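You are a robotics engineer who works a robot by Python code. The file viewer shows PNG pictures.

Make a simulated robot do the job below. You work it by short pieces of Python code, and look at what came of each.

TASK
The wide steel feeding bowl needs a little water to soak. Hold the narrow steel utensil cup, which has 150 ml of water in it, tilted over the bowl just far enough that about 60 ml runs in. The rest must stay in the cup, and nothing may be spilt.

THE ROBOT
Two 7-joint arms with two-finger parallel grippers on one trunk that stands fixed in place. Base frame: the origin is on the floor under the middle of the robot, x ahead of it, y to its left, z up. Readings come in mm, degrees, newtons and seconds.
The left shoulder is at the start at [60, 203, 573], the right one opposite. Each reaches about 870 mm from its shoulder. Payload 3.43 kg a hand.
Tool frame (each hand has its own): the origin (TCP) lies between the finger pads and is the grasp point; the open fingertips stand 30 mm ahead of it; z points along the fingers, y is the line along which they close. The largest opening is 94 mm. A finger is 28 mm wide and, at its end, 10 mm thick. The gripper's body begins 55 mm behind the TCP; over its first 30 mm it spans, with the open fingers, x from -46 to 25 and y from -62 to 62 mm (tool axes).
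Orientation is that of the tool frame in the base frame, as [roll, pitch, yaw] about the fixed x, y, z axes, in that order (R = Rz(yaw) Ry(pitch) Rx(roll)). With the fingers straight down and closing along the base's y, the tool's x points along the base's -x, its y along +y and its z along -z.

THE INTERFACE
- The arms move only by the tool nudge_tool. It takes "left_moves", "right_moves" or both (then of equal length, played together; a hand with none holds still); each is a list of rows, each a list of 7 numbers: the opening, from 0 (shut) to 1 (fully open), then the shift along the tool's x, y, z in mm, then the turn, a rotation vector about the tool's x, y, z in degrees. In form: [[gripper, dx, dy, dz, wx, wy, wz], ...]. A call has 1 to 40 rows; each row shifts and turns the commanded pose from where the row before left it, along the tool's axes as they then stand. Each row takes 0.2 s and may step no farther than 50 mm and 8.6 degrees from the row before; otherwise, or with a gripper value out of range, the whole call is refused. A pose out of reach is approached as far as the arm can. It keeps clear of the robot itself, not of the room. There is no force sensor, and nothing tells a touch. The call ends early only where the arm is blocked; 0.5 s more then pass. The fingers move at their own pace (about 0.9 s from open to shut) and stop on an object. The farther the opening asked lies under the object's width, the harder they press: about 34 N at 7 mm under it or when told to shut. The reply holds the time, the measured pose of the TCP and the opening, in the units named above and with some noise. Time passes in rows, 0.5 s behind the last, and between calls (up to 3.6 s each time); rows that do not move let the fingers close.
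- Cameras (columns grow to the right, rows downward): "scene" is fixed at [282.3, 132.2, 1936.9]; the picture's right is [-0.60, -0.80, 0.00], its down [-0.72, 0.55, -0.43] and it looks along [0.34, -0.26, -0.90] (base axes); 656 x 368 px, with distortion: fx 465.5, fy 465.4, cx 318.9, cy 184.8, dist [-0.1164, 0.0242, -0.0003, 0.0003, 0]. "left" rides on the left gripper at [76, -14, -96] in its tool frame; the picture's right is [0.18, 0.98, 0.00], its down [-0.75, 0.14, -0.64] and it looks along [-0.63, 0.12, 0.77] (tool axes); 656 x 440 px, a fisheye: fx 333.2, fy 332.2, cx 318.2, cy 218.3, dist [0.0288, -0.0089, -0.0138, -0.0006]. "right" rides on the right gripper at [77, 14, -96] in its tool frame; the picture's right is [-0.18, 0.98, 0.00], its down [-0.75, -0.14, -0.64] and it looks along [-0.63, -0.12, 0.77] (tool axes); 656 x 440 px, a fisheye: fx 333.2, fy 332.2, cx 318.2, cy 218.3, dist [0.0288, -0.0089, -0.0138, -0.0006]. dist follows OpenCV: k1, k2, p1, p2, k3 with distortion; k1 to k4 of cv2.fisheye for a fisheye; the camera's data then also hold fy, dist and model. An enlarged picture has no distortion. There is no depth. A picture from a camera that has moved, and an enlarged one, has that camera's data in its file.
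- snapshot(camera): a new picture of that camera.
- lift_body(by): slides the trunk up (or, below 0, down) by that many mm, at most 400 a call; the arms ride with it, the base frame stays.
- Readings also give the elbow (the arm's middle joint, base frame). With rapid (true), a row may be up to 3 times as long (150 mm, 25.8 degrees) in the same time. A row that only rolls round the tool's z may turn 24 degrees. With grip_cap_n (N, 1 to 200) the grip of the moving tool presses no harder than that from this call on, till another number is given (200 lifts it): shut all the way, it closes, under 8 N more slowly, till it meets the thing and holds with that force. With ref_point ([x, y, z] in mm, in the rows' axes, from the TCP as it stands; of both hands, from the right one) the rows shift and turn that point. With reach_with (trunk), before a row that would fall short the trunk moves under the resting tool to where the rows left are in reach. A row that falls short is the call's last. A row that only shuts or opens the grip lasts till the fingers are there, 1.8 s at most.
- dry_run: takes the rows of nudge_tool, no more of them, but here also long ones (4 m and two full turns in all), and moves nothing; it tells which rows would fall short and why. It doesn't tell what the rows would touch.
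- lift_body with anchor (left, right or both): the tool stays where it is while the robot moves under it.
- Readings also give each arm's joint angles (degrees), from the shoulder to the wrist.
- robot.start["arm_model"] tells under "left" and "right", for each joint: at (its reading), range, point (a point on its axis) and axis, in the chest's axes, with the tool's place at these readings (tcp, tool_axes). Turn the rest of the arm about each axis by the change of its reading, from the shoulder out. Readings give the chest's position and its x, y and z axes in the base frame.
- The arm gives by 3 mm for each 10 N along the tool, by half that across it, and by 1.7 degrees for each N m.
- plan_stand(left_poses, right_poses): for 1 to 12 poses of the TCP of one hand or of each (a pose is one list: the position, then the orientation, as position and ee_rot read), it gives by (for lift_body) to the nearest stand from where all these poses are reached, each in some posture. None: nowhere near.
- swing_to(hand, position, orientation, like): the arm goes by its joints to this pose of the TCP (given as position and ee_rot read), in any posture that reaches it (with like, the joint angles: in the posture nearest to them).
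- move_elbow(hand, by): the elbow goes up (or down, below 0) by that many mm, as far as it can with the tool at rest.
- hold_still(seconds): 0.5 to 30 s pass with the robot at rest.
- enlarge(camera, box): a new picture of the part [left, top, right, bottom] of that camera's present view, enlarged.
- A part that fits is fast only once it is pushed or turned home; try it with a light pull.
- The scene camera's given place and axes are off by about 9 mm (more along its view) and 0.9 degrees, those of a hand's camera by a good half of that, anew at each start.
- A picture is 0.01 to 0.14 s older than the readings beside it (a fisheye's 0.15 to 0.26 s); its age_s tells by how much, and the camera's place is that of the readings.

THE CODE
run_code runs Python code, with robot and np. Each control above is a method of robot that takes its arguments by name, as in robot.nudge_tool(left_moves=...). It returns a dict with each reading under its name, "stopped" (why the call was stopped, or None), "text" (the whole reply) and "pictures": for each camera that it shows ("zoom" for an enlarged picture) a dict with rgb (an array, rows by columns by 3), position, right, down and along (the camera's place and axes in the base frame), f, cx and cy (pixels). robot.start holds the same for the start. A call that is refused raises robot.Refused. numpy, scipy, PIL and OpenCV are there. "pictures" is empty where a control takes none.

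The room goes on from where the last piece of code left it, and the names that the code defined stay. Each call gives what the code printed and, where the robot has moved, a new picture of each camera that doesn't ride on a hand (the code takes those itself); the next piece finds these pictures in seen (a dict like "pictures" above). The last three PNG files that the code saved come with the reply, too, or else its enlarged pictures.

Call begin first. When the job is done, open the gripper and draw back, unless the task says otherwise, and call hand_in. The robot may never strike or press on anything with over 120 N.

Request:
begin()

```text
The code runs in /workdir/runs/start0.
time: 0.0
left_position: [424.9, 202.9, 856.8]
left_ee_rot: [-179.9, 0.0, 180.0]
left_finger_gap: 94.1
left_joint angles: [-28.1, 12.7, -4.5, 59.2, -19.2, 115.2, 16.4]
left_elbow: [157.5, 268.8, 899.7]
right_position: [236.1, -429.6, 855.7]
right_ee_rot: [-179.9, -0.1, -179.9]
right_finger_gap: 93.9
right_joint angles: [67.3, -22.0, 25.4, 75.4, -5.8, 110.8, -45.1]
right_elbow: [36.6, -224.9, 914.9]
trunk travel left (down, up): [-128.0, 122.0]
chest position: [1.6, -0.8, 570.9]
chest axes: [[1.0, 0.0, -0.0014], [0.0, 1.0, 0.0003], [0.0014, -0.0003, 1.0]]
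at 0 s; pictures: scene
```

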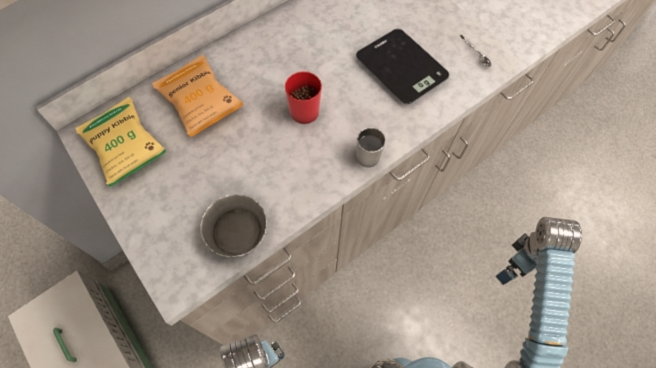

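```python
import json
from PIL import Image
print(robot.start.keys())
print(robot.start['text'])
print(json.dumps(robot.start['arm_model'],default=lambda o:np.array(o).tolist()))
p=robot.start['pictures']['scene']
print({k:v for k,v in p.items() if k!='rgb'})
Image.fromarray(p['rgb']).resize((1312,736),Image.LANCZOS).save('scene0.png')
l=robot.snapshot(camera='left'); r=robot.snapshot(camera='right')
print(l['text'])
print({k:v for k,v in l['pictures']['left'].items() if k!='rgb'})
Image.fromarray(l['pictures']['left']['rgb']).save('l.png')
Image.fromarray(r['pictures']['right']['rgb']).save('r.png')
```

```text
dict_keys(['stopped', 'text', 'time', 'left_position', 'left_ee_rot', 'left_finger_gap', 'left_joint angles', 'left_elbow', 'right_position', 'right_ee_rot', 'right_finger_gap', 'right_joint angles', 'right_elbow', 'trunk travel left (down, up)', 'chest position', 'chest axes', 'pictures', 'arm_model'])
time: 0.0
left_position: [424.9, 202.9, 856.8]
left_ee_rot: [-179.9, 0.0, 180.0]
left_finger_gap: 94.1
left_joint angles: [-28.1, 12.7, -4.5, 59.2, -19.2, 115.2, 16.4]
left_elbow: [157.5, 268.8, 899.7]
right_position: [236.1, -429.6, 855.7]
right_ee_rot: [-179.9, -0.1, -179.9]
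right_finger_gap: 93.9
right_joint angles: [67.3, -22.0, 25.4, 75.4, -5.8, 110.8, -45.1]
right_elbow: [36.6, -224.9, 914.9]
trunk travel left (down, up): [-128.0, 122.0]
chest position: [1.6, -0.8, 570.9]
chest axes: [[1.0, 0.0, -0.0014], [0.0, 1.0, 0.0003], [0.0014, -0.0003, 1.0]]
{"left": {"at": [-28.12, 12.65, -4.53, 59.18, -19.23, 115.18, 16.45], "range": [[-129.0, 129.0], [-84.0, 118.0], [-147.0, 147.0], [2.0, 147.0], [-164.0, 164.0], [-115.0, 115.0], [-172.0, 172.0]], "point": [[59.4, 147.4, -151.0], [59.2, 203.0, 1.1], [78.9, 227.5, 99.1], [157.7, 268.6, 325.3], [234.9, 258.3, 399.8], [421.7, 203.2, 491.9], [421.8, 203.1, 421.9]], "axis": [[-0.0013, 0.3432, 0.9393], [0.4717, 0.8284, -0.302], [-0.1919, -0.2379, -0.9522], [0.4023, 0.8659, -0.2974], [-0.8671, 0.256, -0.4274], [0.283, 0.9591, 0.0004], [-0.0022, 0.0003, 1.0]], "slides": [false, false, false, false, false, false, false], "tcp": [422.1, 203.1, 286.9], "tool_axes": [[-1.0, -0.0001, -0.0022], [-0.0001, 1.0, -0.0003], [0.0022, -0.0003, -1.0]]}, "right": {"at": [67.31, -21.96, 25.42, 75.42, -5.79, 110.75, -45.12], "range": [[-129.0, 129.0], [-84.0, 118.0], [-147.0, 147.0], [2.0, 147.0], [-164.0, 164.0], [-115.0, 115.0], [-172.0, 172.0]], "point": [[59.4, -147.2, -150.9], [59.2, -202.6, 1.2], [44.2, -202.0, 103.1], [35.4, -225.5, 344.8], [90.5, -286.1, 414.8], [232.5, -428.8, 491.4], [232.6, -428.9, 421.4]], "axis": [[0.0013, 0.3426, -0.9395], [0.9224, 0.3625, 0.1335], [-0.1457, 0.0064, 0.9893], [0.6796, 0.7274, 0.0954], [0.6592, -0.6625, 0.3558], [0.7086, 0.7056, 0.0011], [0.0018, -0.0003, -1.0]], "slides": [false, false, false, false, false, false, false], "tcp": [232.9, -428.9, 286.4], "tool_axes": [[-1.0, 0.0001, -0.0018], [0.0001, 1.0, -0.0003], [0.0018, -0.0003, -1.0]]}}
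{'position': array([ 282.3,  132.2, 1936.9]), 'right': array([-0.6029, -0.7978,  0.    ]), 'down': array([-0.7218,  0.5455, -0.4261]), 'along': array([ 0.3399, -0.2569, -0.9047]), 'f': 465.5, 'cx': 318.9, 'cy': 184.8, 'fy': 465.4, 'dist': array([-0.1164,  0.0242, -0.0003,  0.0003,  0.    ]), 'model': 'radial', 'age_s': 0.02}
taken
{'position': array([347. , 188.9, 953.1]), 'right': array([-0.1855,  0.9827, -0.001 ]), 'down': array([0.7536, 0.1429, 0.6416]), 'along': array([ 0.6306,  0.1183, -0.7671]), 'f': 333.2, 'cx': 318.2, 'cy': 218.3, 'fy': 332.2, 'dist': array([ 0.0288, -0.0089, -0.0138, -0.0006]), 'model': 'fisheye', 'age_s': 0.222}
at 0 s; pictures: scene0.png, l.png, r.png
```

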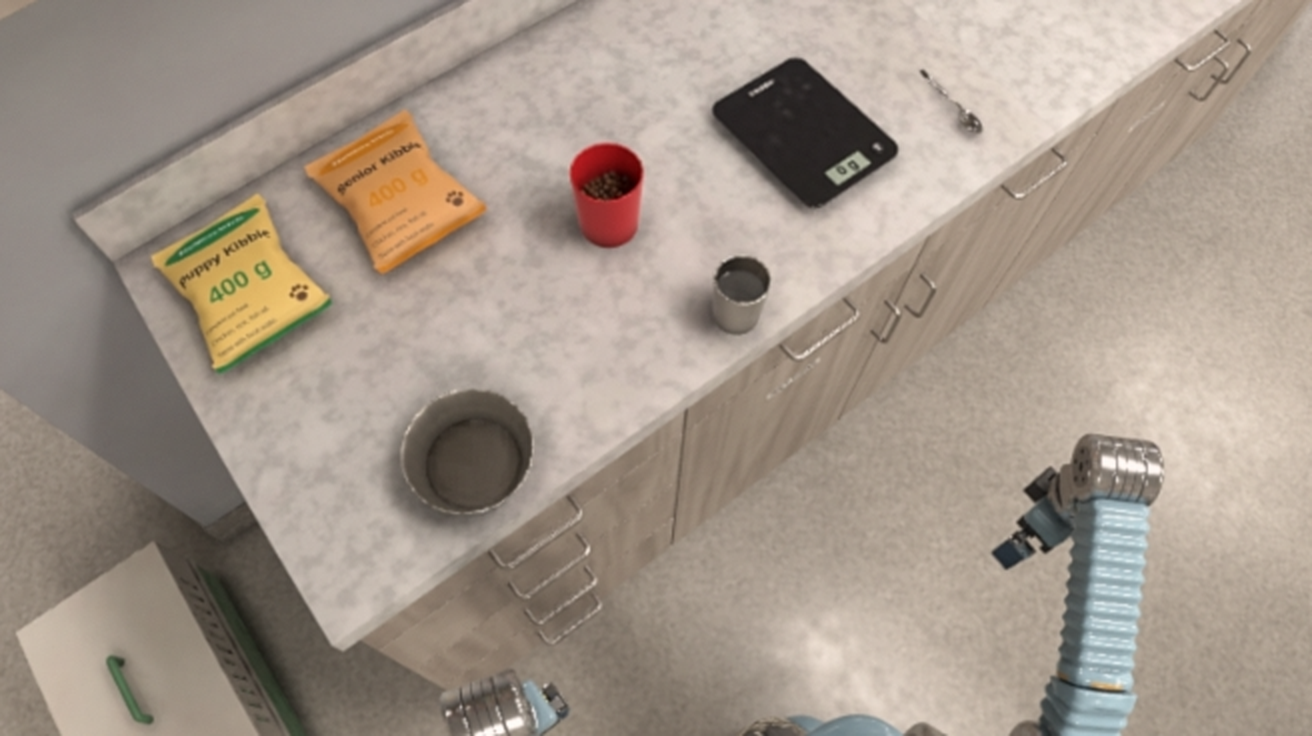

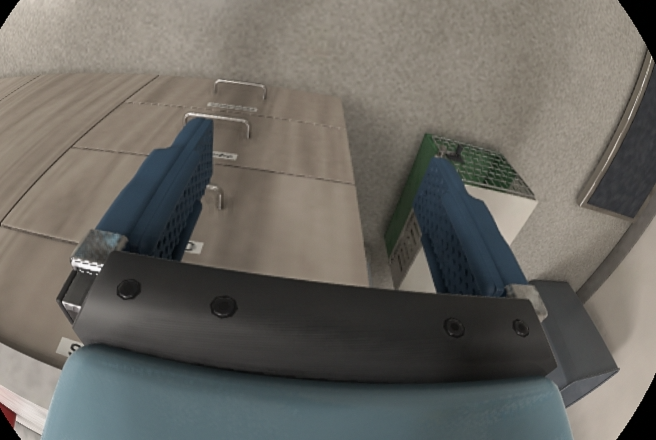

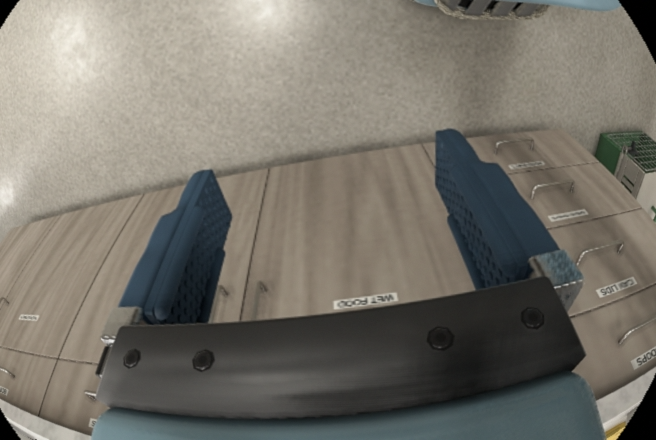

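```python
import cv2
from scipy.spatial.transform import Rotation as Rot
def Rm(rpy): return Rot.from_euler('xyz',rpy,degrees=True).as_matrix()
def ray(p,u,v):
    K=np.array([[p['f'],0,p['cx']],[0,p.get('fy',p['f']),p['cy']],[0,0,1.]])
    pt=np.array([[[u,v]]],float)
    m=p.get('model')
    if m=='fisheye': n=cv2.fisheye.undistortPoints(pt,K,np.array(p['dist'],float))[0,0]
    elif m=='radial': n=cv2.undistortPoints(pt,K,np.array(p['dist'],float))[0,0]
    else: n=np.array([(u-p['cx'])/p['f'],(v-p['cy'])/p.get('fy',p['f'])])
    d=n[0]*np.array(p['right'])+n[1]*np.array(p['down'])+np.array(p['along'])
    return d/np.linalg.norm(d)
def atz(p,u,v,z):
    d=ray(p,u,v);o=np.array(p['position']);return o+d*(z-o[2])/d[2]
def proj(p,X):
    X=np.atleast_2d(np.array(X,float))-np.array(p['position'])
    c=np.stack([X@np.array(p['right']),X@np.array(p['down']),X@np.array(p['along'])],1)
    K=np.array([[p['f'],0,p['cx']],[0,p.get('fy',p['f']),p['cy']],[0,0,1.]])
    m=p.get('model')
    if m=='fisheye':
        r=np.hypot(c[:,0],c[:,1]);th=np.arctan2(r,c[:,2]);k=p['dist']
        td=th*(1+k[0]*th**2+k[1]*th**4+k[2]*th**6+k[3]*th**8)
        s=td/np.maximum(r,1e-9)
        return np.stack([K[0,0]*c[:,0]*s+K[0,2],K[1,1]*c[:,1]*s+K[1,2]],1)
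    d=np.array(p['dist'],float) if m=='radial' else np.zeros(5)
    return cv2.projectPoints(c,np.zeros(3),np.zeros(3),K,d)[0][:,0]
S0=robot.start['pictures']['scene']
zc=robot.enlarge(camera='scene',box=[330,115,410,175])['pictures']['zoom']
zb=robot.enlarge(camera='scene',box=[180,185,290,270])['pictures']['zoom']
for z in (zc,zb): print({k:v for k,v in z.items() if k!='rgb'},z['rgb'].shape)
for z in (800,850,900):
    print(z,[atz(S0,*uv,z).round() for uv in [(170,323),(620,0),(369,158),(236,235),(304,113),(402,65),(60,132)]])
```

```text
{'position': array([ 282.3,  132.2, 1936.9]), 'right': array([-0.6029, -0.7978,  0.    ]), 'down': array([-0.7218,  0.5455, -0.4261]), 'along': array([ 0.3399, -0.2569, -0.9047]), 'f': 2872.3, 'cx': 10.6, 'cy': 433.4, 'age_s': 0.02} (373, 656, 3)
{'position': array([ 282.3,  132.2, 1936.9]), 'right': array([-0.6029, -0.7978,  0.    ]), 'down': array([-0.7218,  0.5455, -0.4261]), 'along': array([ 0.3399, -0.2569, -0.9047]), 'f': 2011.5, 'cx': 694.9, 'cy': -0.9, 'age_s': 0.02} (373, 656, 3)
800 [array([632., 319., 800.]), array([  642., -1503.,   800.]), array([ 691., -351.,  800.]), array([724.,  67., 800.]), array([ 921., -296.,  800.]), array([ 882., -645.,  800.]), array([1311.,  319.,  800.])]
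850 [array([616., 311., 850.]), array([  627., -1431.,   850.]), array([ 673., -330.,  850.]), array([705.,  69., 850.]), array([ 893., -277.,  850.]), array([ 856., -611.,  850.]), array([1266.,  310.,  850.])]
900 [array([601., 303., 900.]), array([  611., -1359.,   900.]), array([ 655., -309.,  900.]), array([685.,  72., 900.]), array([ 864., -258.,  900.]), array([ 830., -577.,  900.]), array([1221.,  302.,  900.])]
at 0 s; pictures: 004_zoom.png, 005_zoom.png
```

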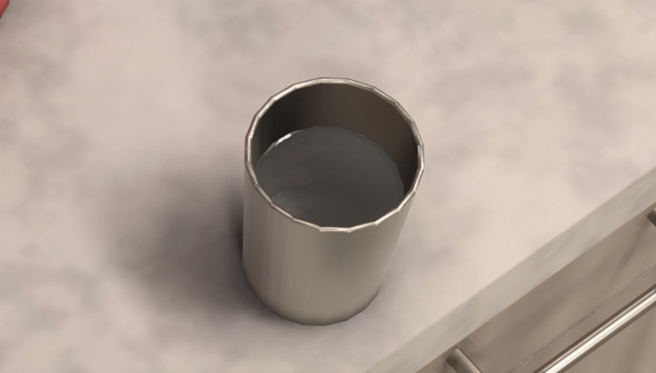

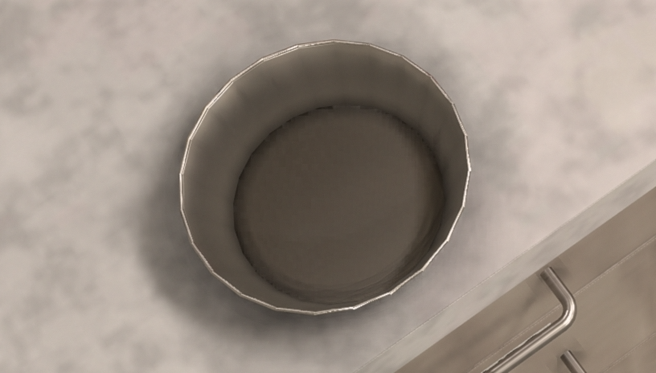

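```python
from scipy.optimize import least_squares
AM=robot.start['arm_model']
def fk(h,q,chest=None,pts=False):
    m=AM[h];R=np.eye(3);t=np.zeros(3);P=[]
    for i in range(7):
        a=np.array(m['axis'][i]);a=a/np.linalg.norm(a);p=np.array(m['point'][i])
        P.append(R@p+t)
        Ri=Rot.from_rotvec(a*np.radians(q[i]-m['at'][i])).as_matrix()
        t=R@(p-Ri@p)+t;R=R@Ri
    tcp=R@np.array(m['tcp'])+t;Rt=R@np.array(m['tool_axes']).T
    c=np.array([1.6,-0.8,570.9]) if chest is None else np.array(chest)
    if pts: return tcp+c,Rt,np.array(P)+c
    return tcp+c,Rt
def ik(h,pos,R,chest=None,n=30,seed=0,q0=None):
    rg=np.array(AM[h]['range']);rs=np.random.RandomState(seed);out=[]
    mid=rg.mean(1);half=(rg[:,1]-rg[:,0])/2
    for k in range(n):
        s=rs.uniform(rg[:,0]*.7+1,rg[:,1]*.7) if q0 is None else np.clip(q0,rg[:,0]+1,rg[:,1]-1)
        ref=mid if q0 is None else np.array(q0)
        def f(q):
            p,Rt=fk(h,q,chest)
            return np.r_[p-pos,300*Rot.from_matrix(Rt@R.T).as_rotvec(),1.0*(q-ref)/half]
        r=least_squares(f,s,bounds=(rg[:,0],rg[:,1]))
        if np.abs(r.fun[:6]).max()<1 and not any(np.abs(r.x-o).max()<8 for o in out): out.append(r.x)
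        if q0 is not None: break
    return out
def side(yaw,pitch=0,roll=0):
    # fingers heading yaw, pitched down by pitch, camera on top, rolled about tool z
    R0=np.array([[0,0,1],[0,-1,0],[1,0,0]],float)
    return Rot.from_euler('z',yaw,degrees=True).as_matrix()@Rot.from_euler('y',pitch,degrees=True).as_matrix()@R0@Rot.from_euler('z',roll,degrees=True).as_matrix()
def rpy(R): return Rot.from_matrix(R).as_euler('xyz',degrees=True)
ch=[1.6,-0.8,690]
for name,h,pos,R in [('grasp','right',[665,-320,930],side(0,0)),('grasp20','right',[665,-320,930],side(0,20)),('pour','right',[690,0,1000],side(20,0,-65)),('view','left',[520,200,1100],side(-30,20))]:
    for q in ik(h,np.array(pos),R,ch,n=10):
        print(name,q.round(),fk(h,q,ch,True)[2][3].round())
```

```text
grasp [ 34.  11.  34. 100.  -0. -19. 154.] [ 149. -349.  991.]
grasp [-15.   9. -21. 100. 162.  20.   0.] [ 151. -308. 1008.]
grasp [-114.  -37.  -89.  100.   41.  -32.   84.] [ 176. -460.  891.]
grasp [ -28.   11.  -37.  100.  -23.  -21. -172.] [ 153. -294. 1011.]
grasp [  55.   16.   62.  100. -164.   20.  -49.] [ 150. -384.  972.]
grasp20 [  16.   10.   18.   87.  -40.   15. -162.] [ 154. -331.  998.]
grasp20 [ 25.  11.  29.  87. 133. -16.  23.] [ 154. -340.  994.]
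grasp20 [-42.  14. -52.  87.  27.  13. 143.] [ 158. -270. 1016.]
grasp20 [122. -35.  88.  87. -97. -33. -72.] [ 196. -162. 1006.]
grasp20 [ -51.   19.  -68.   87. -131.  -17.  -55.] [ 164. -242. 1018.]
pour [-18.  26.  15.  80.  52. -16.  40.] [ 230. -244.  989.]
pour [-63.  35. -57.  80. 134.  13. -10.] [ 184. -128. 1005.]
pour [ -29.   25.   -1.   81. -136.   12. -126.] [ 218. -224.  998.]
pour [ 108.  -60.   84.   81.  -55.  -36. -147.] [189. -10. 947.]
view [ -2.  -4.  11.  75.  10.  48. 150.] [  74.  313. 1018.]
view [ 54.  34. 122.  75. 116. -67.  11.] [186. 420. 928.]
view [-121.  -29.  -61.   75.  -56.   62. -172.] [167. 416. 941.]
view [  29.   -5.   39.   75. -164.  -49.  -34.] [  71.  301. 1022.]
at 0 s; pictures: none, as the robot has not moved
```

```python
ST={}
def upd(r):
    for k,v in r.items():
        if k not in('pictures','text'): ST[k]=v
    if r.get('stopped'): print('STOPPED',r['stopped'])
    return r
def pose(h): return np.array(ST[h+'_position'],float),Rm(ST[h+'_ee_rot'])
def show(h=None):
    for hh in ([h] if h else ['left','right']):
        print(hh,ST[hh+'_position'],ST[hh+'_ee_rot'],'gap',ST[hh+'_finger_gap'],'q',ST[hh+'_joint angles'],'el',ST[hh+'_elbow'])
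r=upd(robot.lift_body(by=120));print(r['text'])
r=upd(robot.nudge_tool(left_moves=[[1,0,0,-30,0,0,0]]*4,right_moves=[[1,0,0,-30,0,0,0]]*4));print(r['text'])
ch=ST['chest position']
for name,h,pos,R in [('vr','right',[480,-330,1100],side(0,20)),('vl','left',[480,150,1100],side(-20,20))]:
    for q in ik(h,np.array(pos),R,ch,n=14):
        print(name,q.round(),fk(h,q,ch,True)[2][3].round())
```

```text
time: 2.0
left_position: [424.4, 202.7, 977.4]
left_ee_rot: [-180.0, -0.1, 180.0]
left_finger_gap: 94.1
left_joint angles: [-28.3, 12.7, -4.7, 58.9, -19.2, 115.4, 16.5]
left_elbow: [159.9, 266.8, 1017.5]
right_position: [235.0, -429.2, 975.6]
right_ee_rot: [-179.9, -0.1, -179.9]
right_finger_gap: 93.9
right_joint angles: [67.5, -21.9, 25.6, 75.1, -5.8, 111.0, -45.2]
right_elbow: [38.3, -224.7, 1034.6]
trunk travel left (down, up): [-248.0, 2.0]
chest position: [2.0, -0.1, 691.4]
chest axes: [[1.0, 0.0, -0.0014], [0.0, 1.0, 0.0003], [0.0014, -0.0003, 1.0]]
time: 3.2
left_position: [425.2, 202.5, 979.9]
left_ee_rot: [-179.9, -0.1, 180.0]
left_finger_gap: 94.1
left_joint angles: [-37.1, 13.5, -17.1, 57.8, -16.5, 115.4, 13.9]
left_elbow: [157.6, 257.0, 1017.8]
left hand out of reach, approached as far as the arm can: row 1 (row 1: joint 6 at its end (1 is at the shoulder); short by 27.0 mm and 0.0 degrees)
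right_position: [233.8, -429.2, 999.3]
right_ee_rot: [-179.9, -0.1, -179.9]
right_finger_gap: 93.9
right_joint angles: [83.2, -22.8, 31.8, 68.4, -0.5, 115.3, -52.1]
right_elbow: [65.1, -217.7, 1039.0]
right hand out of reach, approached as far as the arm can: row 1 (row 1: joint 6 at its end (1 is at the shoulder); short by 8.0 mm and 0.0 degrees)
left joints allow a turn about the tool's z of: [180.0, -180.0]
right joints allow a turn about the tool's z of: [230.0, -120.0]
trunk travel left (down, up): [-248.0, 2.0]
chest position: [2.1, 0.1, 693.3]
chest axes: [[1.0, 0.0, -0.0015], [0.0, 1.0, 0.0003], [0.0015, -0.0003, 1.0]]
vr [ -25.  -15.   -9.   83.  -32.   46. -172.] [  15. -345. 1005.]
vr [ 30. -17.  26.  83.   1.  41. 166.] [   8. -272. 1028.]
vr [ 70.  37. 139.  83.  91. -82.  30.] [ 147. -456.  913.]
vr [-28. -15. -11.  83. 146. -46.   9.] [  16. -349. 1004.]
vr [  52.  -22.   36.   83. -159.  -43.  -28.] [  17. -229. 1036.]
vl [ 22. -13.  41.  86.  -3.  40. 172.] [  21.  281. 1028.]
vl [ 52.  31. 127.  86. 101. -72.  34.] [180. 408. 945.]
vl [ -28.   -9.    4.   86.  -26.   43. -172.] [  43.  328. 1016.]
vl [-29.  -9.   3.  86. 154. -43.   8.] [  44.  328. 1016.]
vl [  53.  -24.   53.   86. -150.  -44.  -31.] [  10.  206. 1036.]
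vl [ -98.   45. -133.   86. -109.  -66.  -52.] [  55.   79. 1017.]
vl [  63.   24.  127.   86.  -69.   64. -149.] [143. 403. 964.]
at 3 s; pictures: scene
```

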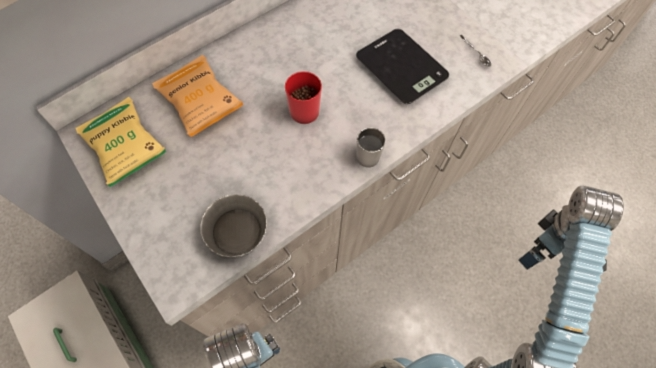

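```python
ch=ST['chest position']
for name,h,pos,R in [('vr','right',[500,-430,1080],side(35,15)),('g','right',[665,-320,930],side(35,0)),('p0','right',[720,-20,1020],side(50,0)),('p1','right',[720,-20,1020],side(50,0,-70)),('vl','left',[500,260,1100],side(-40,15))]:
    for q in ik(h,np.array(pos),R,ch,n=14):
        print(name,q.round(),fk(h,q,ch,True)[2][3].round())
```

```text
vr [ 22.   6. -11.  54.  54.  81. 112.] [ 122. -349. 1001.]
vr [-92. -20. -86.  54.  11.  70. 129.] [ 101. -422.  958.]
vr [  14.    6.  -21.   54. -124.  -82.  -69.] [ 125. -346. 1002.]
vr [ 70.  44. 132.  54. 131. -79. -24.] [ 161. -479.  876.]
g [26. 18. 11. 81. 79. 48. 71.] [ 190. -363.  972.]
g [-115.  -37. -101.   81.   25.   25.  100.] [ 182. -463.  887.]
g [  11.   18.   -9.   81.  -95.  -53. -109.] [ 197. -341.  980.]
g [-116.  -33. -108.   81. -142.  -28.  -89.] [ 179. -449.  905.]
g [ 63.  63. 110.  81. 124. -34. -24.] [ 229. -495.  767.]
p0 [ -5.  36.  18.  55.  48.  32. 104.] [ 289. -260.  948.]
p0 [ -21.   36.  -14.   55. -106.  -41.  -84.] [ 278. -220.  963.]
p0 [ 16.  58.  90.  55. 126. -34. -22.] [ 350. -307.  852.]
p1 [-2. 37. 26. 55. 40. 30. 38.] [ 293. -269.  942.]
p1 [ -19.   35.  -10.   55. -109.  -40. -154.] [ 278. -226.  962.]
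p1 [ 16.  60.  94.  55. 120. -35. -90.] [ 355. -305.  844.]
vl [ -0.  -5.  -3.  74.  37.  60. 123.] [  67.  323. 1018.]
vl [   5.   -5.    2.   74. -142.  -60.  -58.] [  67.  321. 1019.]
vl [ 61.  43. 133.  74. 122. -69.  -3.] [190. 460. 886.]
vl [ -76.   27. -121.   74.  -98.  -86.  -73.] [ 125.  194. 1034.]
at 3 s; pictures: none, as the robot has not moved
```

```python
tg={'right':([500,-430,1080],side(35,15),[22,6,-11,54,54,81,112]),'left':([500,260,1100],side(-40,15),[0,-5,-3,74,37,60,123])}
ok=True
for h,(p,R,q) in tg.items():
    q0=np.array(ST[h+'_joint angles'])
    path=np.array([fk(h,q0+(np.array(q)-q0)*s,ch)[0] for s in np.linspace(0,1,9)])
    print(h,path.round().tolist())
    ok&=path[:,0].max()<560
if ok:
    for h,(p,R,q) in tg.items():
        r=upd(robot.swing_to(hand=h,position=p,orientation=rpy(R).tolist(),like=q))
    show()
PIC={}
def snap(cam,name):
    r=robot.snapshot(camera=cam);p=r['pictures'][cam];PIC[name]=p
    Image.fromarray(p['rgb']).resize((1312,p['rgb'].shape[0]*2),Image.LANCZOS).save(name+'.png');return p
robot.hold_still(seconds=0.5)
snap('left','L1');snap('right','R1');
```

```text
right [[234.0, -429.0, 1003.0], [258.0, -442.0, 1005.0], [287.0, -452.0, 1010.0], [319.0, -458.0, 1017.0], [354.0, -461.0, 1027.0], [390.0, -460.0, 1038.0], [428.0, -455.0, 1051.0], [465.0, -444.0, 1064.0], [503.0, -428.0, 1079.0]]
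left [[424.0, 203.0, 984.0], [438.0, 203.0, 981.0], [451.0, 203.0, 984.0], [463.0, 204.0, 993.0], [473.0, 208.0, 1007.0], [483.0, 215.0, 1026.0], [491.0, 226.0, 1048.0], [498.0, 242.0, 1072.0], [501.0, 262.0, 1097.0]]
Traceback (most recent call last):
  File "code6", line 11, in <module>
    r=upd(robot.swing_to(hand=h,position=p,orientation=rpy(R).tolist(),like=q))
          ~~~~~~~~~~~~~~^^^^^^^^^^^^^^^^^^^^^^^^^^^^^^^^^^^^^^^^^^^^^^^^^^^^^^
Refused: it found no way there; nothing moved
at 3 s; pictures: scene
```

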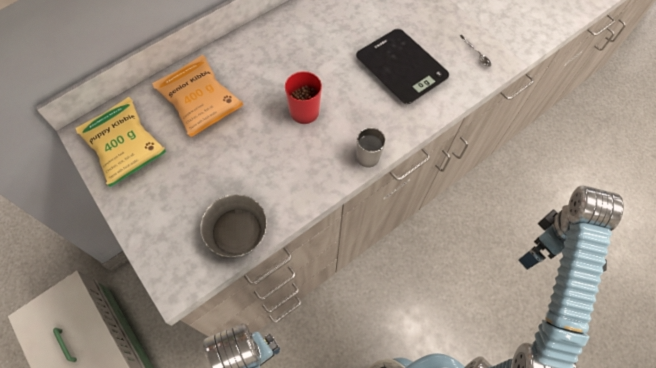

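```python
def rows_from(poses,g,p0,R0):
    rows=[];p,R=p0,R0
    for (p1,R1) in poses:
        d=R.T@(np.array(p1)-p);w=Rot.from_matrix(R.T@R1).as_rotvec(degrees=True)
        rows.append([g]+d.tolist()+w.tolist());p,R=np.array(p1),R1
    return rows
def interp(p0,R0,p1,R1,step=30,rstep=6,ease=False):
    p0=np.array(p0,float);p1=np.array(p1,float)
    w=Rot.from_matrix(R0.T@R1).as_rotvec()
    n=max(np.linalg.norm(p1-p0)/step,np.degrees(np.linalg.norm(w))/rstep)
    n=max(1,int(np.ceil(n*(1.57 if ease else 1))))
    s=np.arange(1,n+1)/n
    if ease: s=(1-np.cos(np.pi*s))/2
    return [(p0+(p1-p0)*t,R0@Rot.from_rotvec(w*t).as_matrix()) for t in s]
def jpath(h,q,n=36):
    q0=np.array(ST[h+'_joint angles']);return [fk(h,q0+(np.array(q)-q0)*s,ST['chest position']) for s in np.linspace(0,1,n+1)[1:]]
for h,(p,R,q) in tg.items():
    rows=rows_from(jpath(h,q),1,*pose(h))
    print(np.abs(np.array(rows)[:,4:]).max())
    print(robot.dry_run(**{h+'_moves':rows})['text'])
```

```text
4.723625913869953
every row is in reach
4.0259243375587515
every row is in reach
at 3 s; pictures: scene
```

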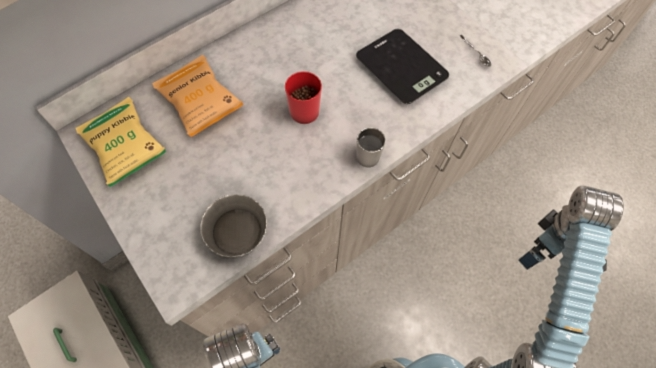

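```python
rr={h+'_moves':rows_from(jpath(h,q),1,*pose(h)) for h,(p,R,q) in tg.items()}
r=upd(robot.nudge_tool(**rr));print(r['text'])
PIC={}
def snap(cam,name):
    r=robot.snapshot(camera=cam);p=r['pictures'][cam];PIC[name]=p
    Image.fromarray(p['rgb']).resize((1312,p['rgb'].shape[0]*2),Image.LANCZOS).save(name+'.png');return p
upd(robot.hold_still(seconds=0.5))
snap('left','L1');snap('right','R1');
```

```text
time: 11.7
left_position: [498.8, 261.9, 1097.5]
left_ee_rot: [-179.4, -74.4, -40.4]
left_finger_gap: 94.1
left_joint angles: [-25.3, -5.8, -24.5, 73.3, 32.0, 59.1, 126.0]
left_elbow: [65.5, 335.9, 1008.6]
right_position: [504.2, -429.1, 1079.6]
right_ee_rot: [179.6, -74.6, 35.3]
right_finger_gap: 93.9
right_joint angles: [75.6, 10.0, 59.3, 52.9, 35.8, 75.0, 118.8]
right_elbow: [108.8, -379.6, 987.0]
left joints allow a turn about the tool's z of: [350.0, -40.0]
right joints allow a turn about the tool's z of: [50.0, -320.0]
trunk travel left (down, up): [-248.0, 2.0]
chest position: [2.1, -0.8, 691.5]
chest axes: [[1.0, 0.0, -0.0015], [0.0, 1.0, 0.0004], [0.0015, -0.0004, 1.0]]
at 12 s; pictures: scene, L1.png, R1.png
```

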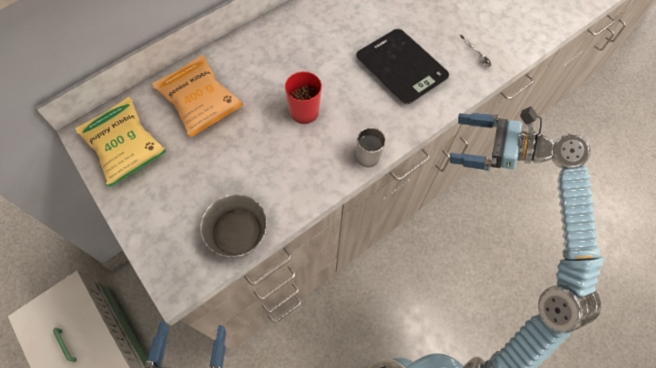

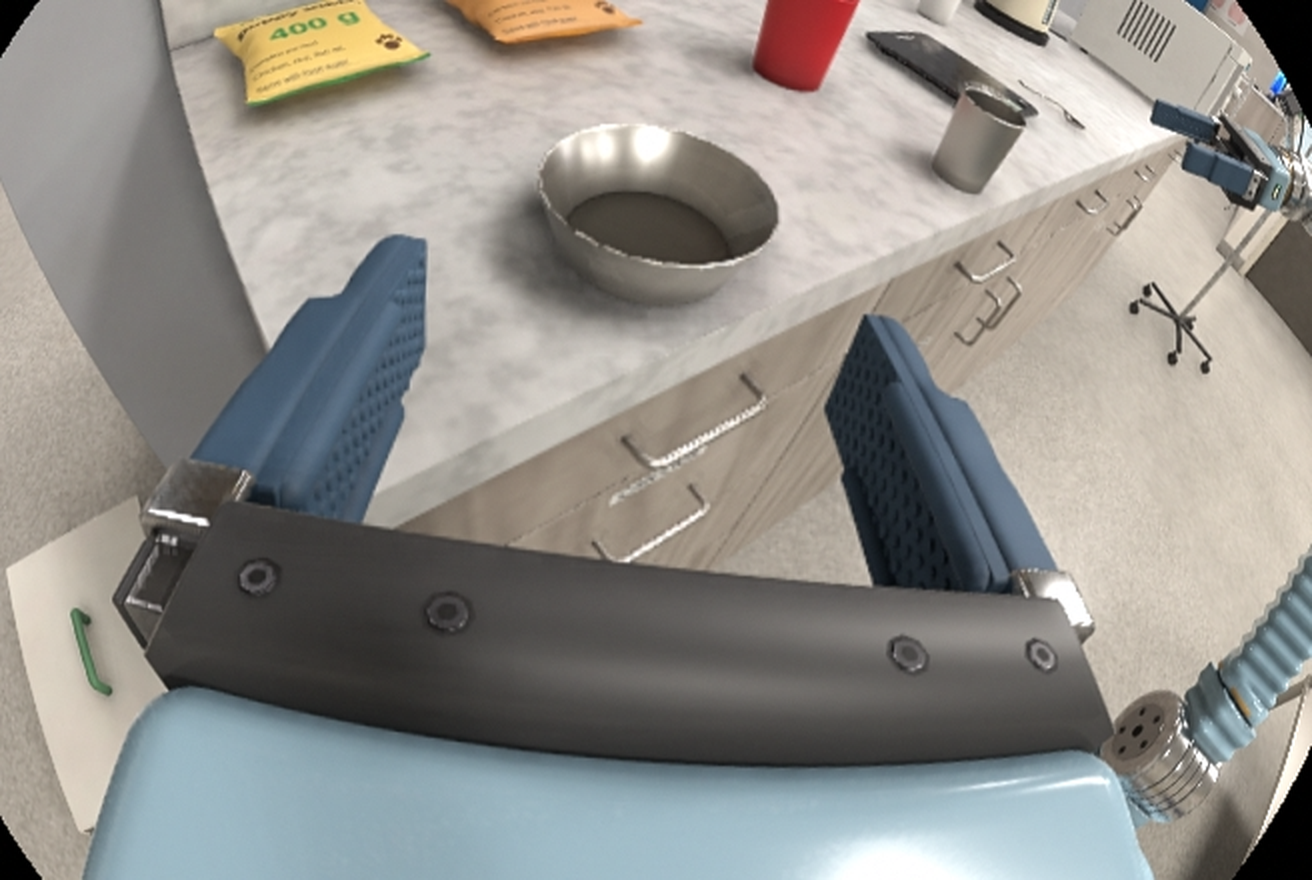

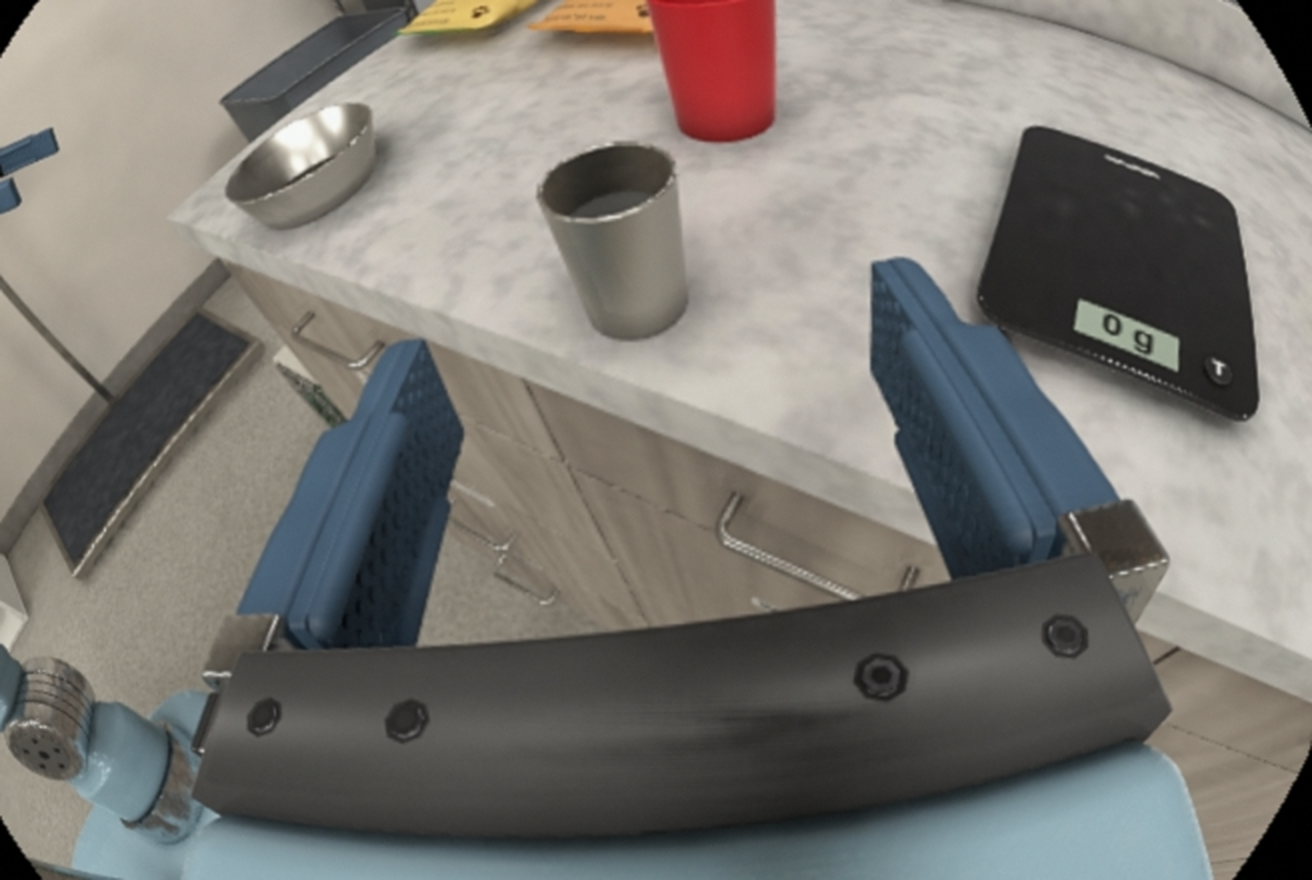

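```python
def zoom(cam,box,name):
    p=robot.enlarge(camera=cam,box=box)['pictures']['zoom'];PIC[name]=p
    Image.fromarray(p['rgb']).resize((p['rgb'].shape[1]*2,p['rgb'].shape[0]*2),Image.LANCZOS).save(name+'.png');return p
PIC['Sc']=zc;PIC['Sb']=zb
zoom('right',[230,62,390,175],'Rc1');zoom('left',[430,30,545,105],'Lc1');zoom('left',[250,55,410,160],'Lb1')
for n in ['Rc1','Lc1','Lb1']: print({k:v for k,v in PIC[n].items() if k!='rgb'},PIC[n]['rgb'].shape)
```

```text
{'position': array([ 452.4, -480.8, 1179.9]), 'right': array([ 0.523 , -0.8339, -0.1761]), 'down': array([-0.7514, -0.3536, -0.5571]), 'along': array([ 0.4023,  0.4238, -0.8115]), 'f': 1246.5, 'cx': 362.9, 'cy': 732.1, 'age_s': 0.206} (656, 656, 3)
{'position': array([ 452.1,  317.5, 1198.6]), 'right': array([-0.5931, -0.7859,  0.1748]), 'down': array([-0.7204,  0.4212, -0.551 ]), 'along': array([ 0.3595, -0.4527, -0.816 ]), 'f': 1167.2, 'cx': -421.5, 'cy': 990.9, 'age_s': 0.205} (656, 656, 3)
{'position': array([ 452.1,  317.5, 1198.6]), 'right': array([-0.5931, -0.7859,  0.1748]), 'down': array([-0.7204,  0.4212, -0.551 ]), 'along': array([ 0.3595, -0.4527, -0.816 ]), 'f': 1235.9, 'cx': 277.6, 'cy': 774.8, 'age_s': 0.205} (656, 656, 3)
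at 12 s; pictures: Rc1.png, Lc1.png, Lb1.png
```

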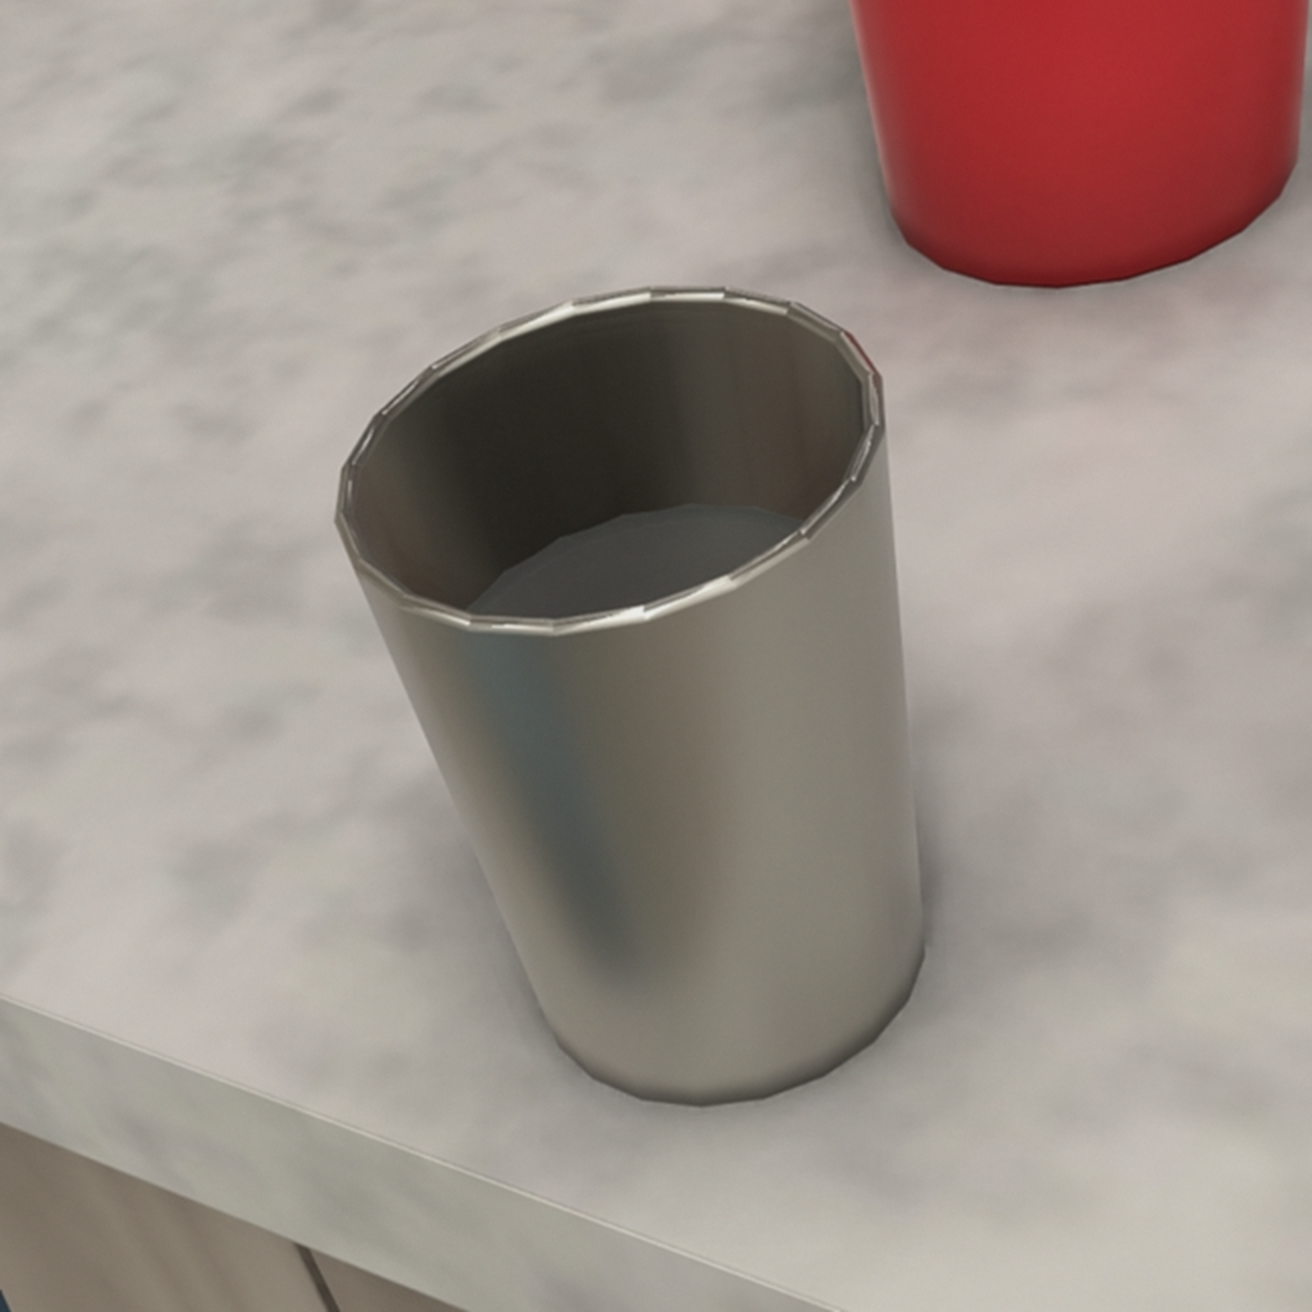

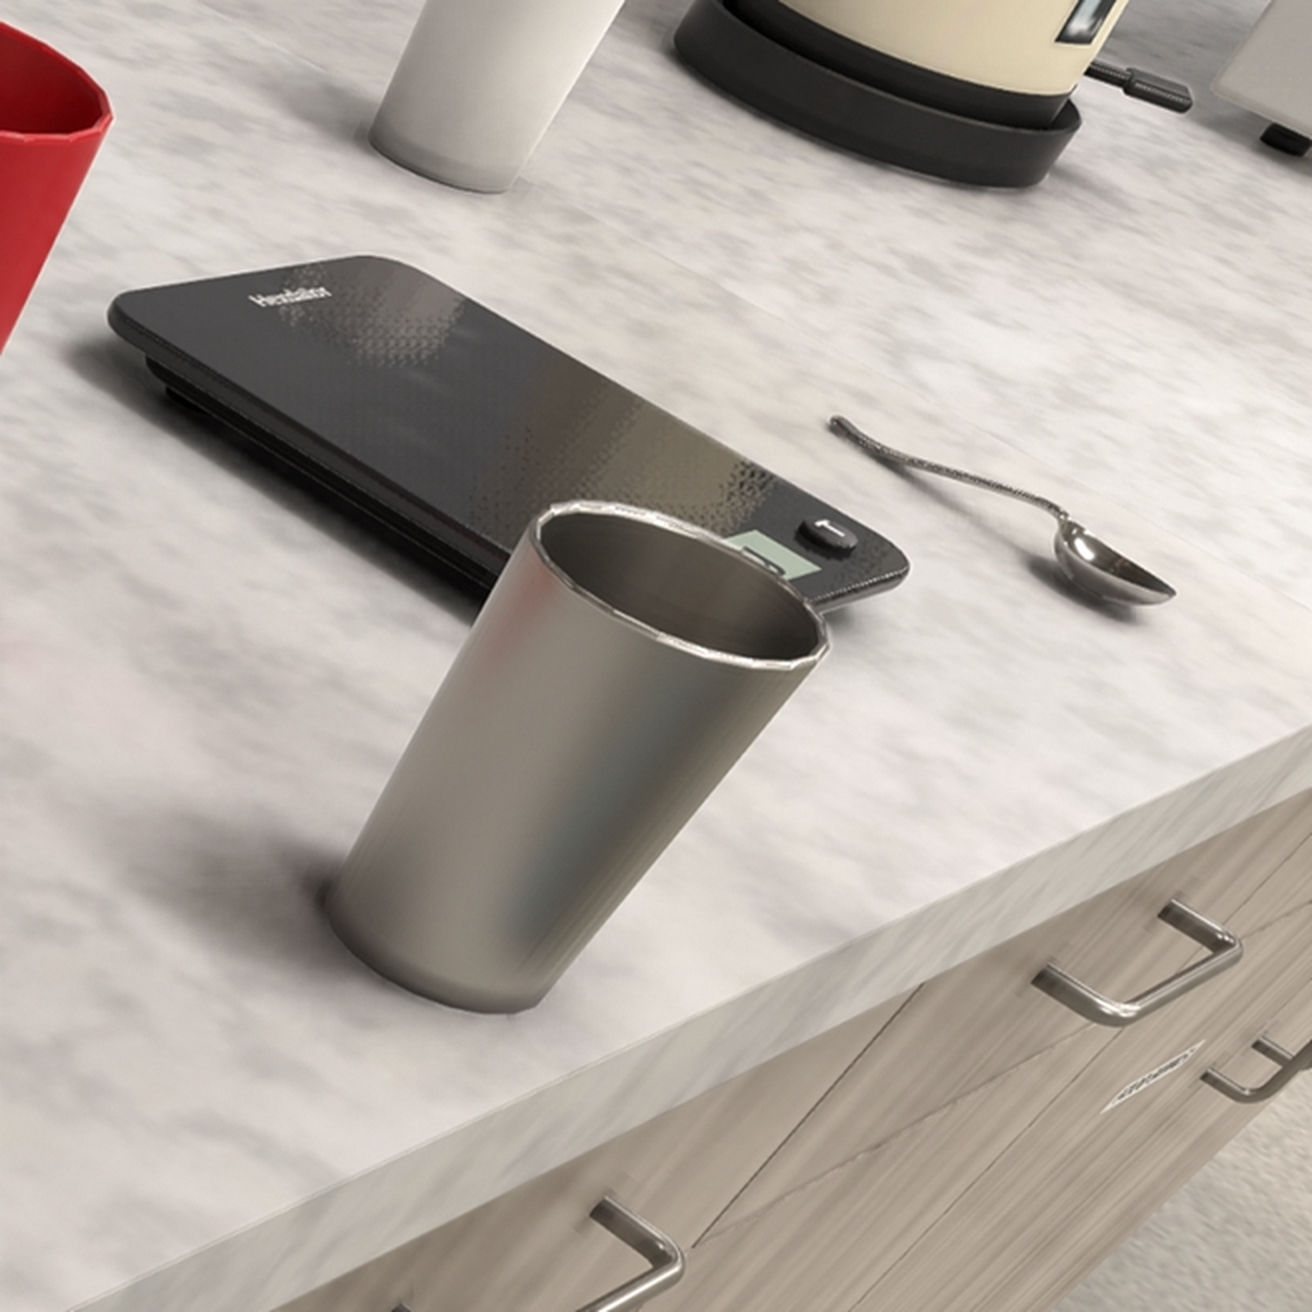

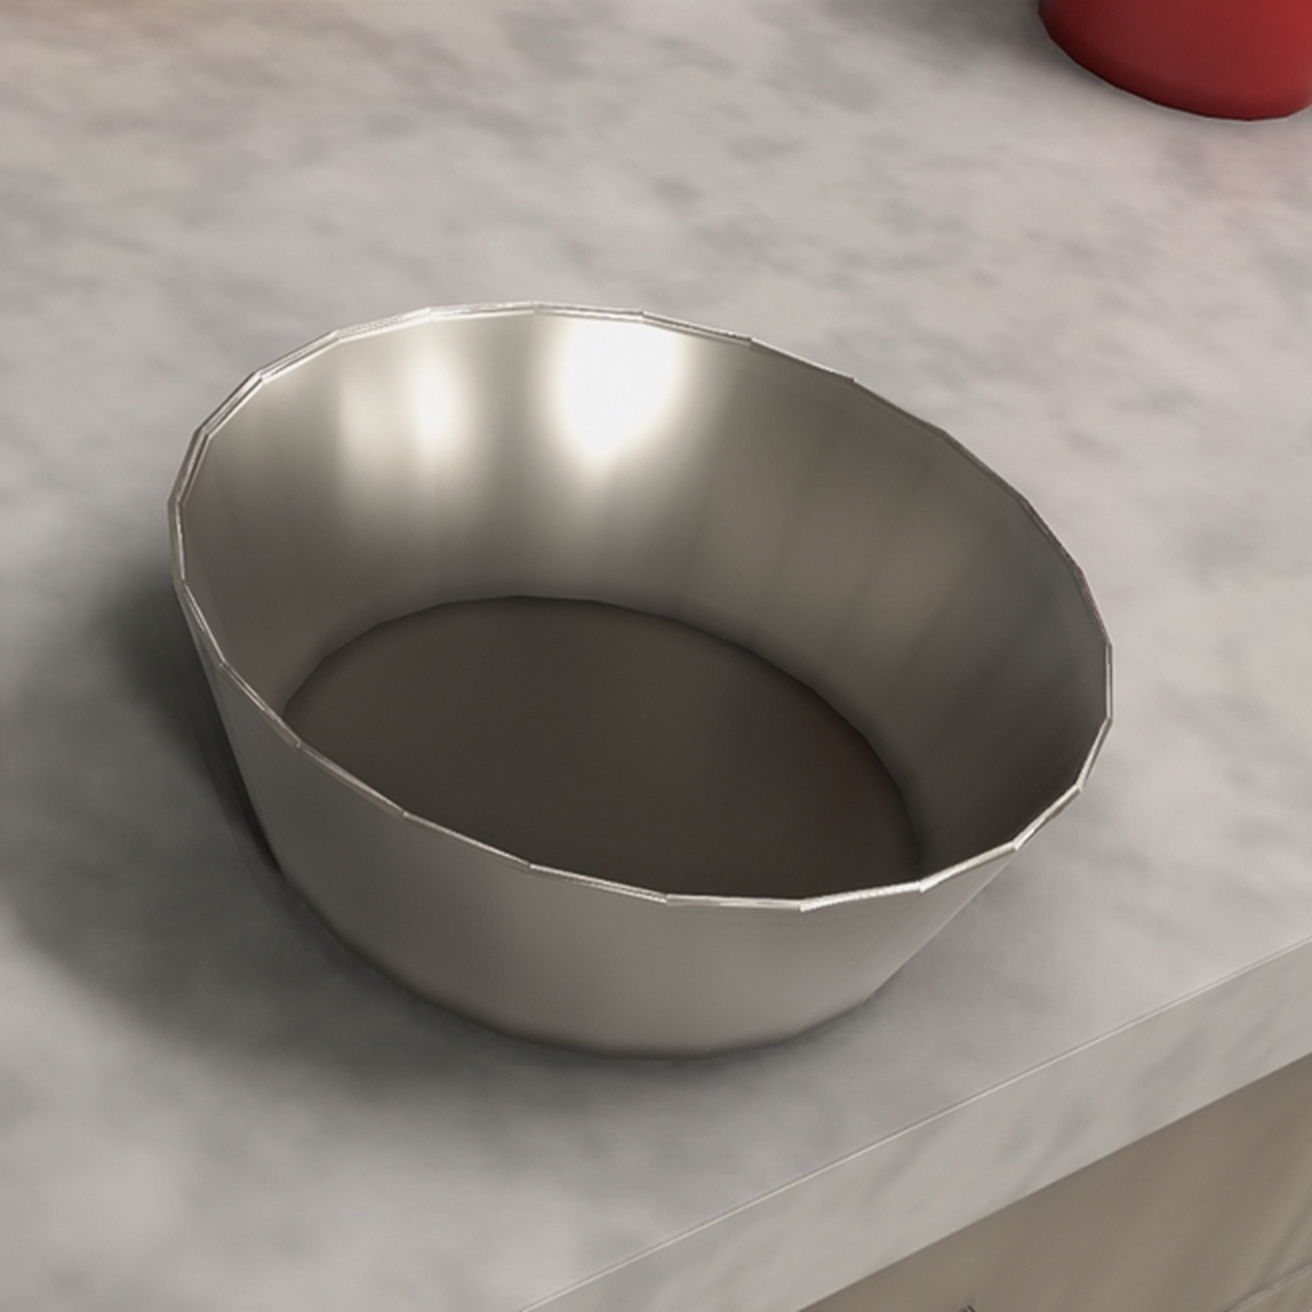

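```python
def h2(L): return (np.array(L,float)+0.5)/2-0.5
OBS=[
('Rc1','R','crim',h2([(335,517),(343,466),(373,416),(428,368),(497,328),(572,301),(650,287),(726,287),(792,300),(848,329),(881,375),(885,425),(858,484),(808,543),(733,591),(645,622),(553,634),(470,630),(402,609),(355,569)])),
('Rc1','R','cbot',h2([(556,1037),(592,1078),(641,1099),(700,1106),(763,1099),(824,1075),(875,1040),(910,998),(925,955)])),
('Rc1','R','cwat',h2([(470,608),(505,570),(558,538),(625,514),(695,504),(760,508),(808,519)])),
('Sc','S','crim',np.array([(244,160),(247,135),(257,113),(275,94),(298,82),(324,77),(351,79),(377,87),(399,102),(416,123),(425,147),(424,172),(415,196),(398,215),(375,227),(348,232),(320,231),(294,221),(270,206),(253,184)])),
('Sc','S','cbot',np.array([(244,275),(256,297),(276,314),(301,324),(327,325),(351,318),(370,304),(382,285)])),
('Sc','S','cwat',np.array([(256,163),(272,144),(292,133),(315,127),(340,128),(363,136),(384,151),(398,170),(405,190)])),
('Lc1','L','crim',h2([(528,528),(535,513),(553,503),(582,499),(620,503),(665,514),(712,534),(790,580),(820,610),(832,640),(820,662),(795,669),(757,669),(712,659),(660,641),(570,594),(540,560)])),
('Lc1','L','cbot',h2([(328,920),(338,945),(365,970),(405,992),(445,1007),(485,1013),(518,1012),(540,1002)])),
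('Lb1','L','brim',h2([(168,505),(192,436),(250,374),(332,331),(428,309),(533,301),(643,311),(751,338),(853,377),(945,430),(1024,495),(1081,568),(1112,645),(1112,720),(1084,792),(1018,851),(922,891),(803,910),(667,904),(530,870),(405,817),(297,748),(218,670),(174,585)])),
('Lb1','L','bflo',h2([(283,715),(322,660),(380,624),(445,603),(520,596),(597,602),(675,620),(750,650),(815,690),(867,738),(903,795),(920,860)])),
('Lb1','L','bbot',h2([(280,875),(340,940),(420,998),(510,1036),(600,1055),(700,1057),(790,1040),(865,1003)])),
('Sb','S','brim',np.array([(179,175),(186,142),(205,108),(230,80),(262,58),(297,45),(334,40),(370,43),(403,56),(432,76),(455,103),(467,135),(471,170),(466,205),(450,240),(425,270),(393,294),(356,309),(316,315),(276,311),(240,296),(210,272),(190,243),(180,210)])),
('Sb','S','bflo',np.array([(234,205),(240,175),(255,148),(278,126),(303,112),(333,106),(362,107),(390,114),(415,131),(433,155),(444,185)])),
]
def corr(p,d):
    B=np.stack([p['right'],p['down'],p['along']],1)
    B2=B@Rot.from_rotvec(d[3:],degrees=True).as_matrix()
    q=dict(p);q['position']=np.array(p['position'])+B@d[:3];q['right'],q['down'],q['along']=B2.T;return q
def circ(c,r,n=240):
    a=np.linspace(0,2*np.pi,n+1);return np.stack([c[0]+r*np.cos(a),c[1]+r*np.sin(a),c[2]+0*a],1)
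def sdist(poly,pts):
    A=poly[:-1];D=poly[1:]-A;out=[]
    for x in pts:
        t=np.clip(((x-A)*D).sum(1)/(D*D).sum(1),0,1);e=x-(A+t[:,None]*D);i=np.argmin((e*e).sum(1))
        out.append((D[i,0]*e[i,1]-D[i,1]*e[i,0])/np.linalg.norm(D[i]))
    return np.array(out)
names=['cx','cy','z0','H','rt','rb','hw','rw','bx','by','bH','brt','brb','bfz','brf']
x0=np.r_[660,-310,880,95,35,30,55,31,695,70,55,80,62,3,60,np.zeros(18)]
def unpack(x): return dict(zip(names,x)),{'S':x[15:21],'L':x[21:27],'R':x[27:33]}
def curve(g,k):
    return {'crim':((g['cx'],g['cy'],g['z0']+g['H']),g['rt']),'cbot':((g['cx'],g['cy'],g['z0']),g['rb']),'cwat':((g['cx'],g['cy'],g['z0']+g['hw']),g['rw']),
    'brim':((g['bx'],g['by'],g['z0']+g['bH']),g['brt']),'bbot':((g['bx'],g['by'],g['z0']),g['brb']),'bflo':((g['bx'],g['by'],g['z0']+g['bfz']),g['brf'])}[k]
def res(x):
    g,c=unpack(x);out=[]
    for n,cam,k,pts in OBS:
        out.append(sdist(proj(corr(PIC[n],c[cam]),circ(*curve(g,k))),pts)/1.0)
    out+= [c['S']/[5,5,8,.5,.5,.5],c['L']/[3,3,3,.3,.3,.3],c['R']/[3,3,3,.3,.3,.3]]
    return np.concatenate(out)
s=least_squares(res,x0);G,CC=unpack(s.x)
sd=np.sqrt(np.diag(np.linalg.inv(s.jac.T@s.jac)))
print({k:(round(v,1),round(e,1)) for (k,v),e in zip(G.items(),sd)});print({k:v.round(2) for k,v in CC.items()},np.sqrt((s.fun**2).mean()))
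```

```text
{'cx': (np.float64(640.8), np.float64(2.7)), 'cy': (np.float64(-304.4), np.float64(2.4)), 'z0': (np.float64(946.6), np.float64(2.6)), 'H': (np.float64(91.1), np.float64(0.5)), 'rt': (np.float64(32.5), np.float64(0.2)), 'rb': (np.float64(25.4), np.float64(0.2)), 'hw': (np.float64(90.0), np.float64(0.5)), 'rw': (np.float64(21.5), np.float64(0.2)), 'bx': (np.float64(682.7), np.float64(2.4)), 'by': (np.float64(57.9), np.float64(2.2)), 'bH': (np.float64(48.3), np.float64(0.5)), 'brt': (np.float64(75.5), np.float64(0.4)), 'brb': (np.float64(57.7), np.float64(0.5)), 'bfz': (np.float64(4.1), np.float64(0.5)), 'brf': (np.float64(56.2), np.float64(0.3))}
{'S': array([ 13.5 , -21.76, -23.74,  -0.44,  -0.2 ,   1.14]), 'L': array([ 11.25, -10.83, -21.94,  -0.07,   0.42,   0.75]), 'R': array([-0.6 , 10.25, 32.76,  7.88, -2.27, -0.59])} 8.78260737862619
at 12 s; pictures: none, as the robot has not moved
```

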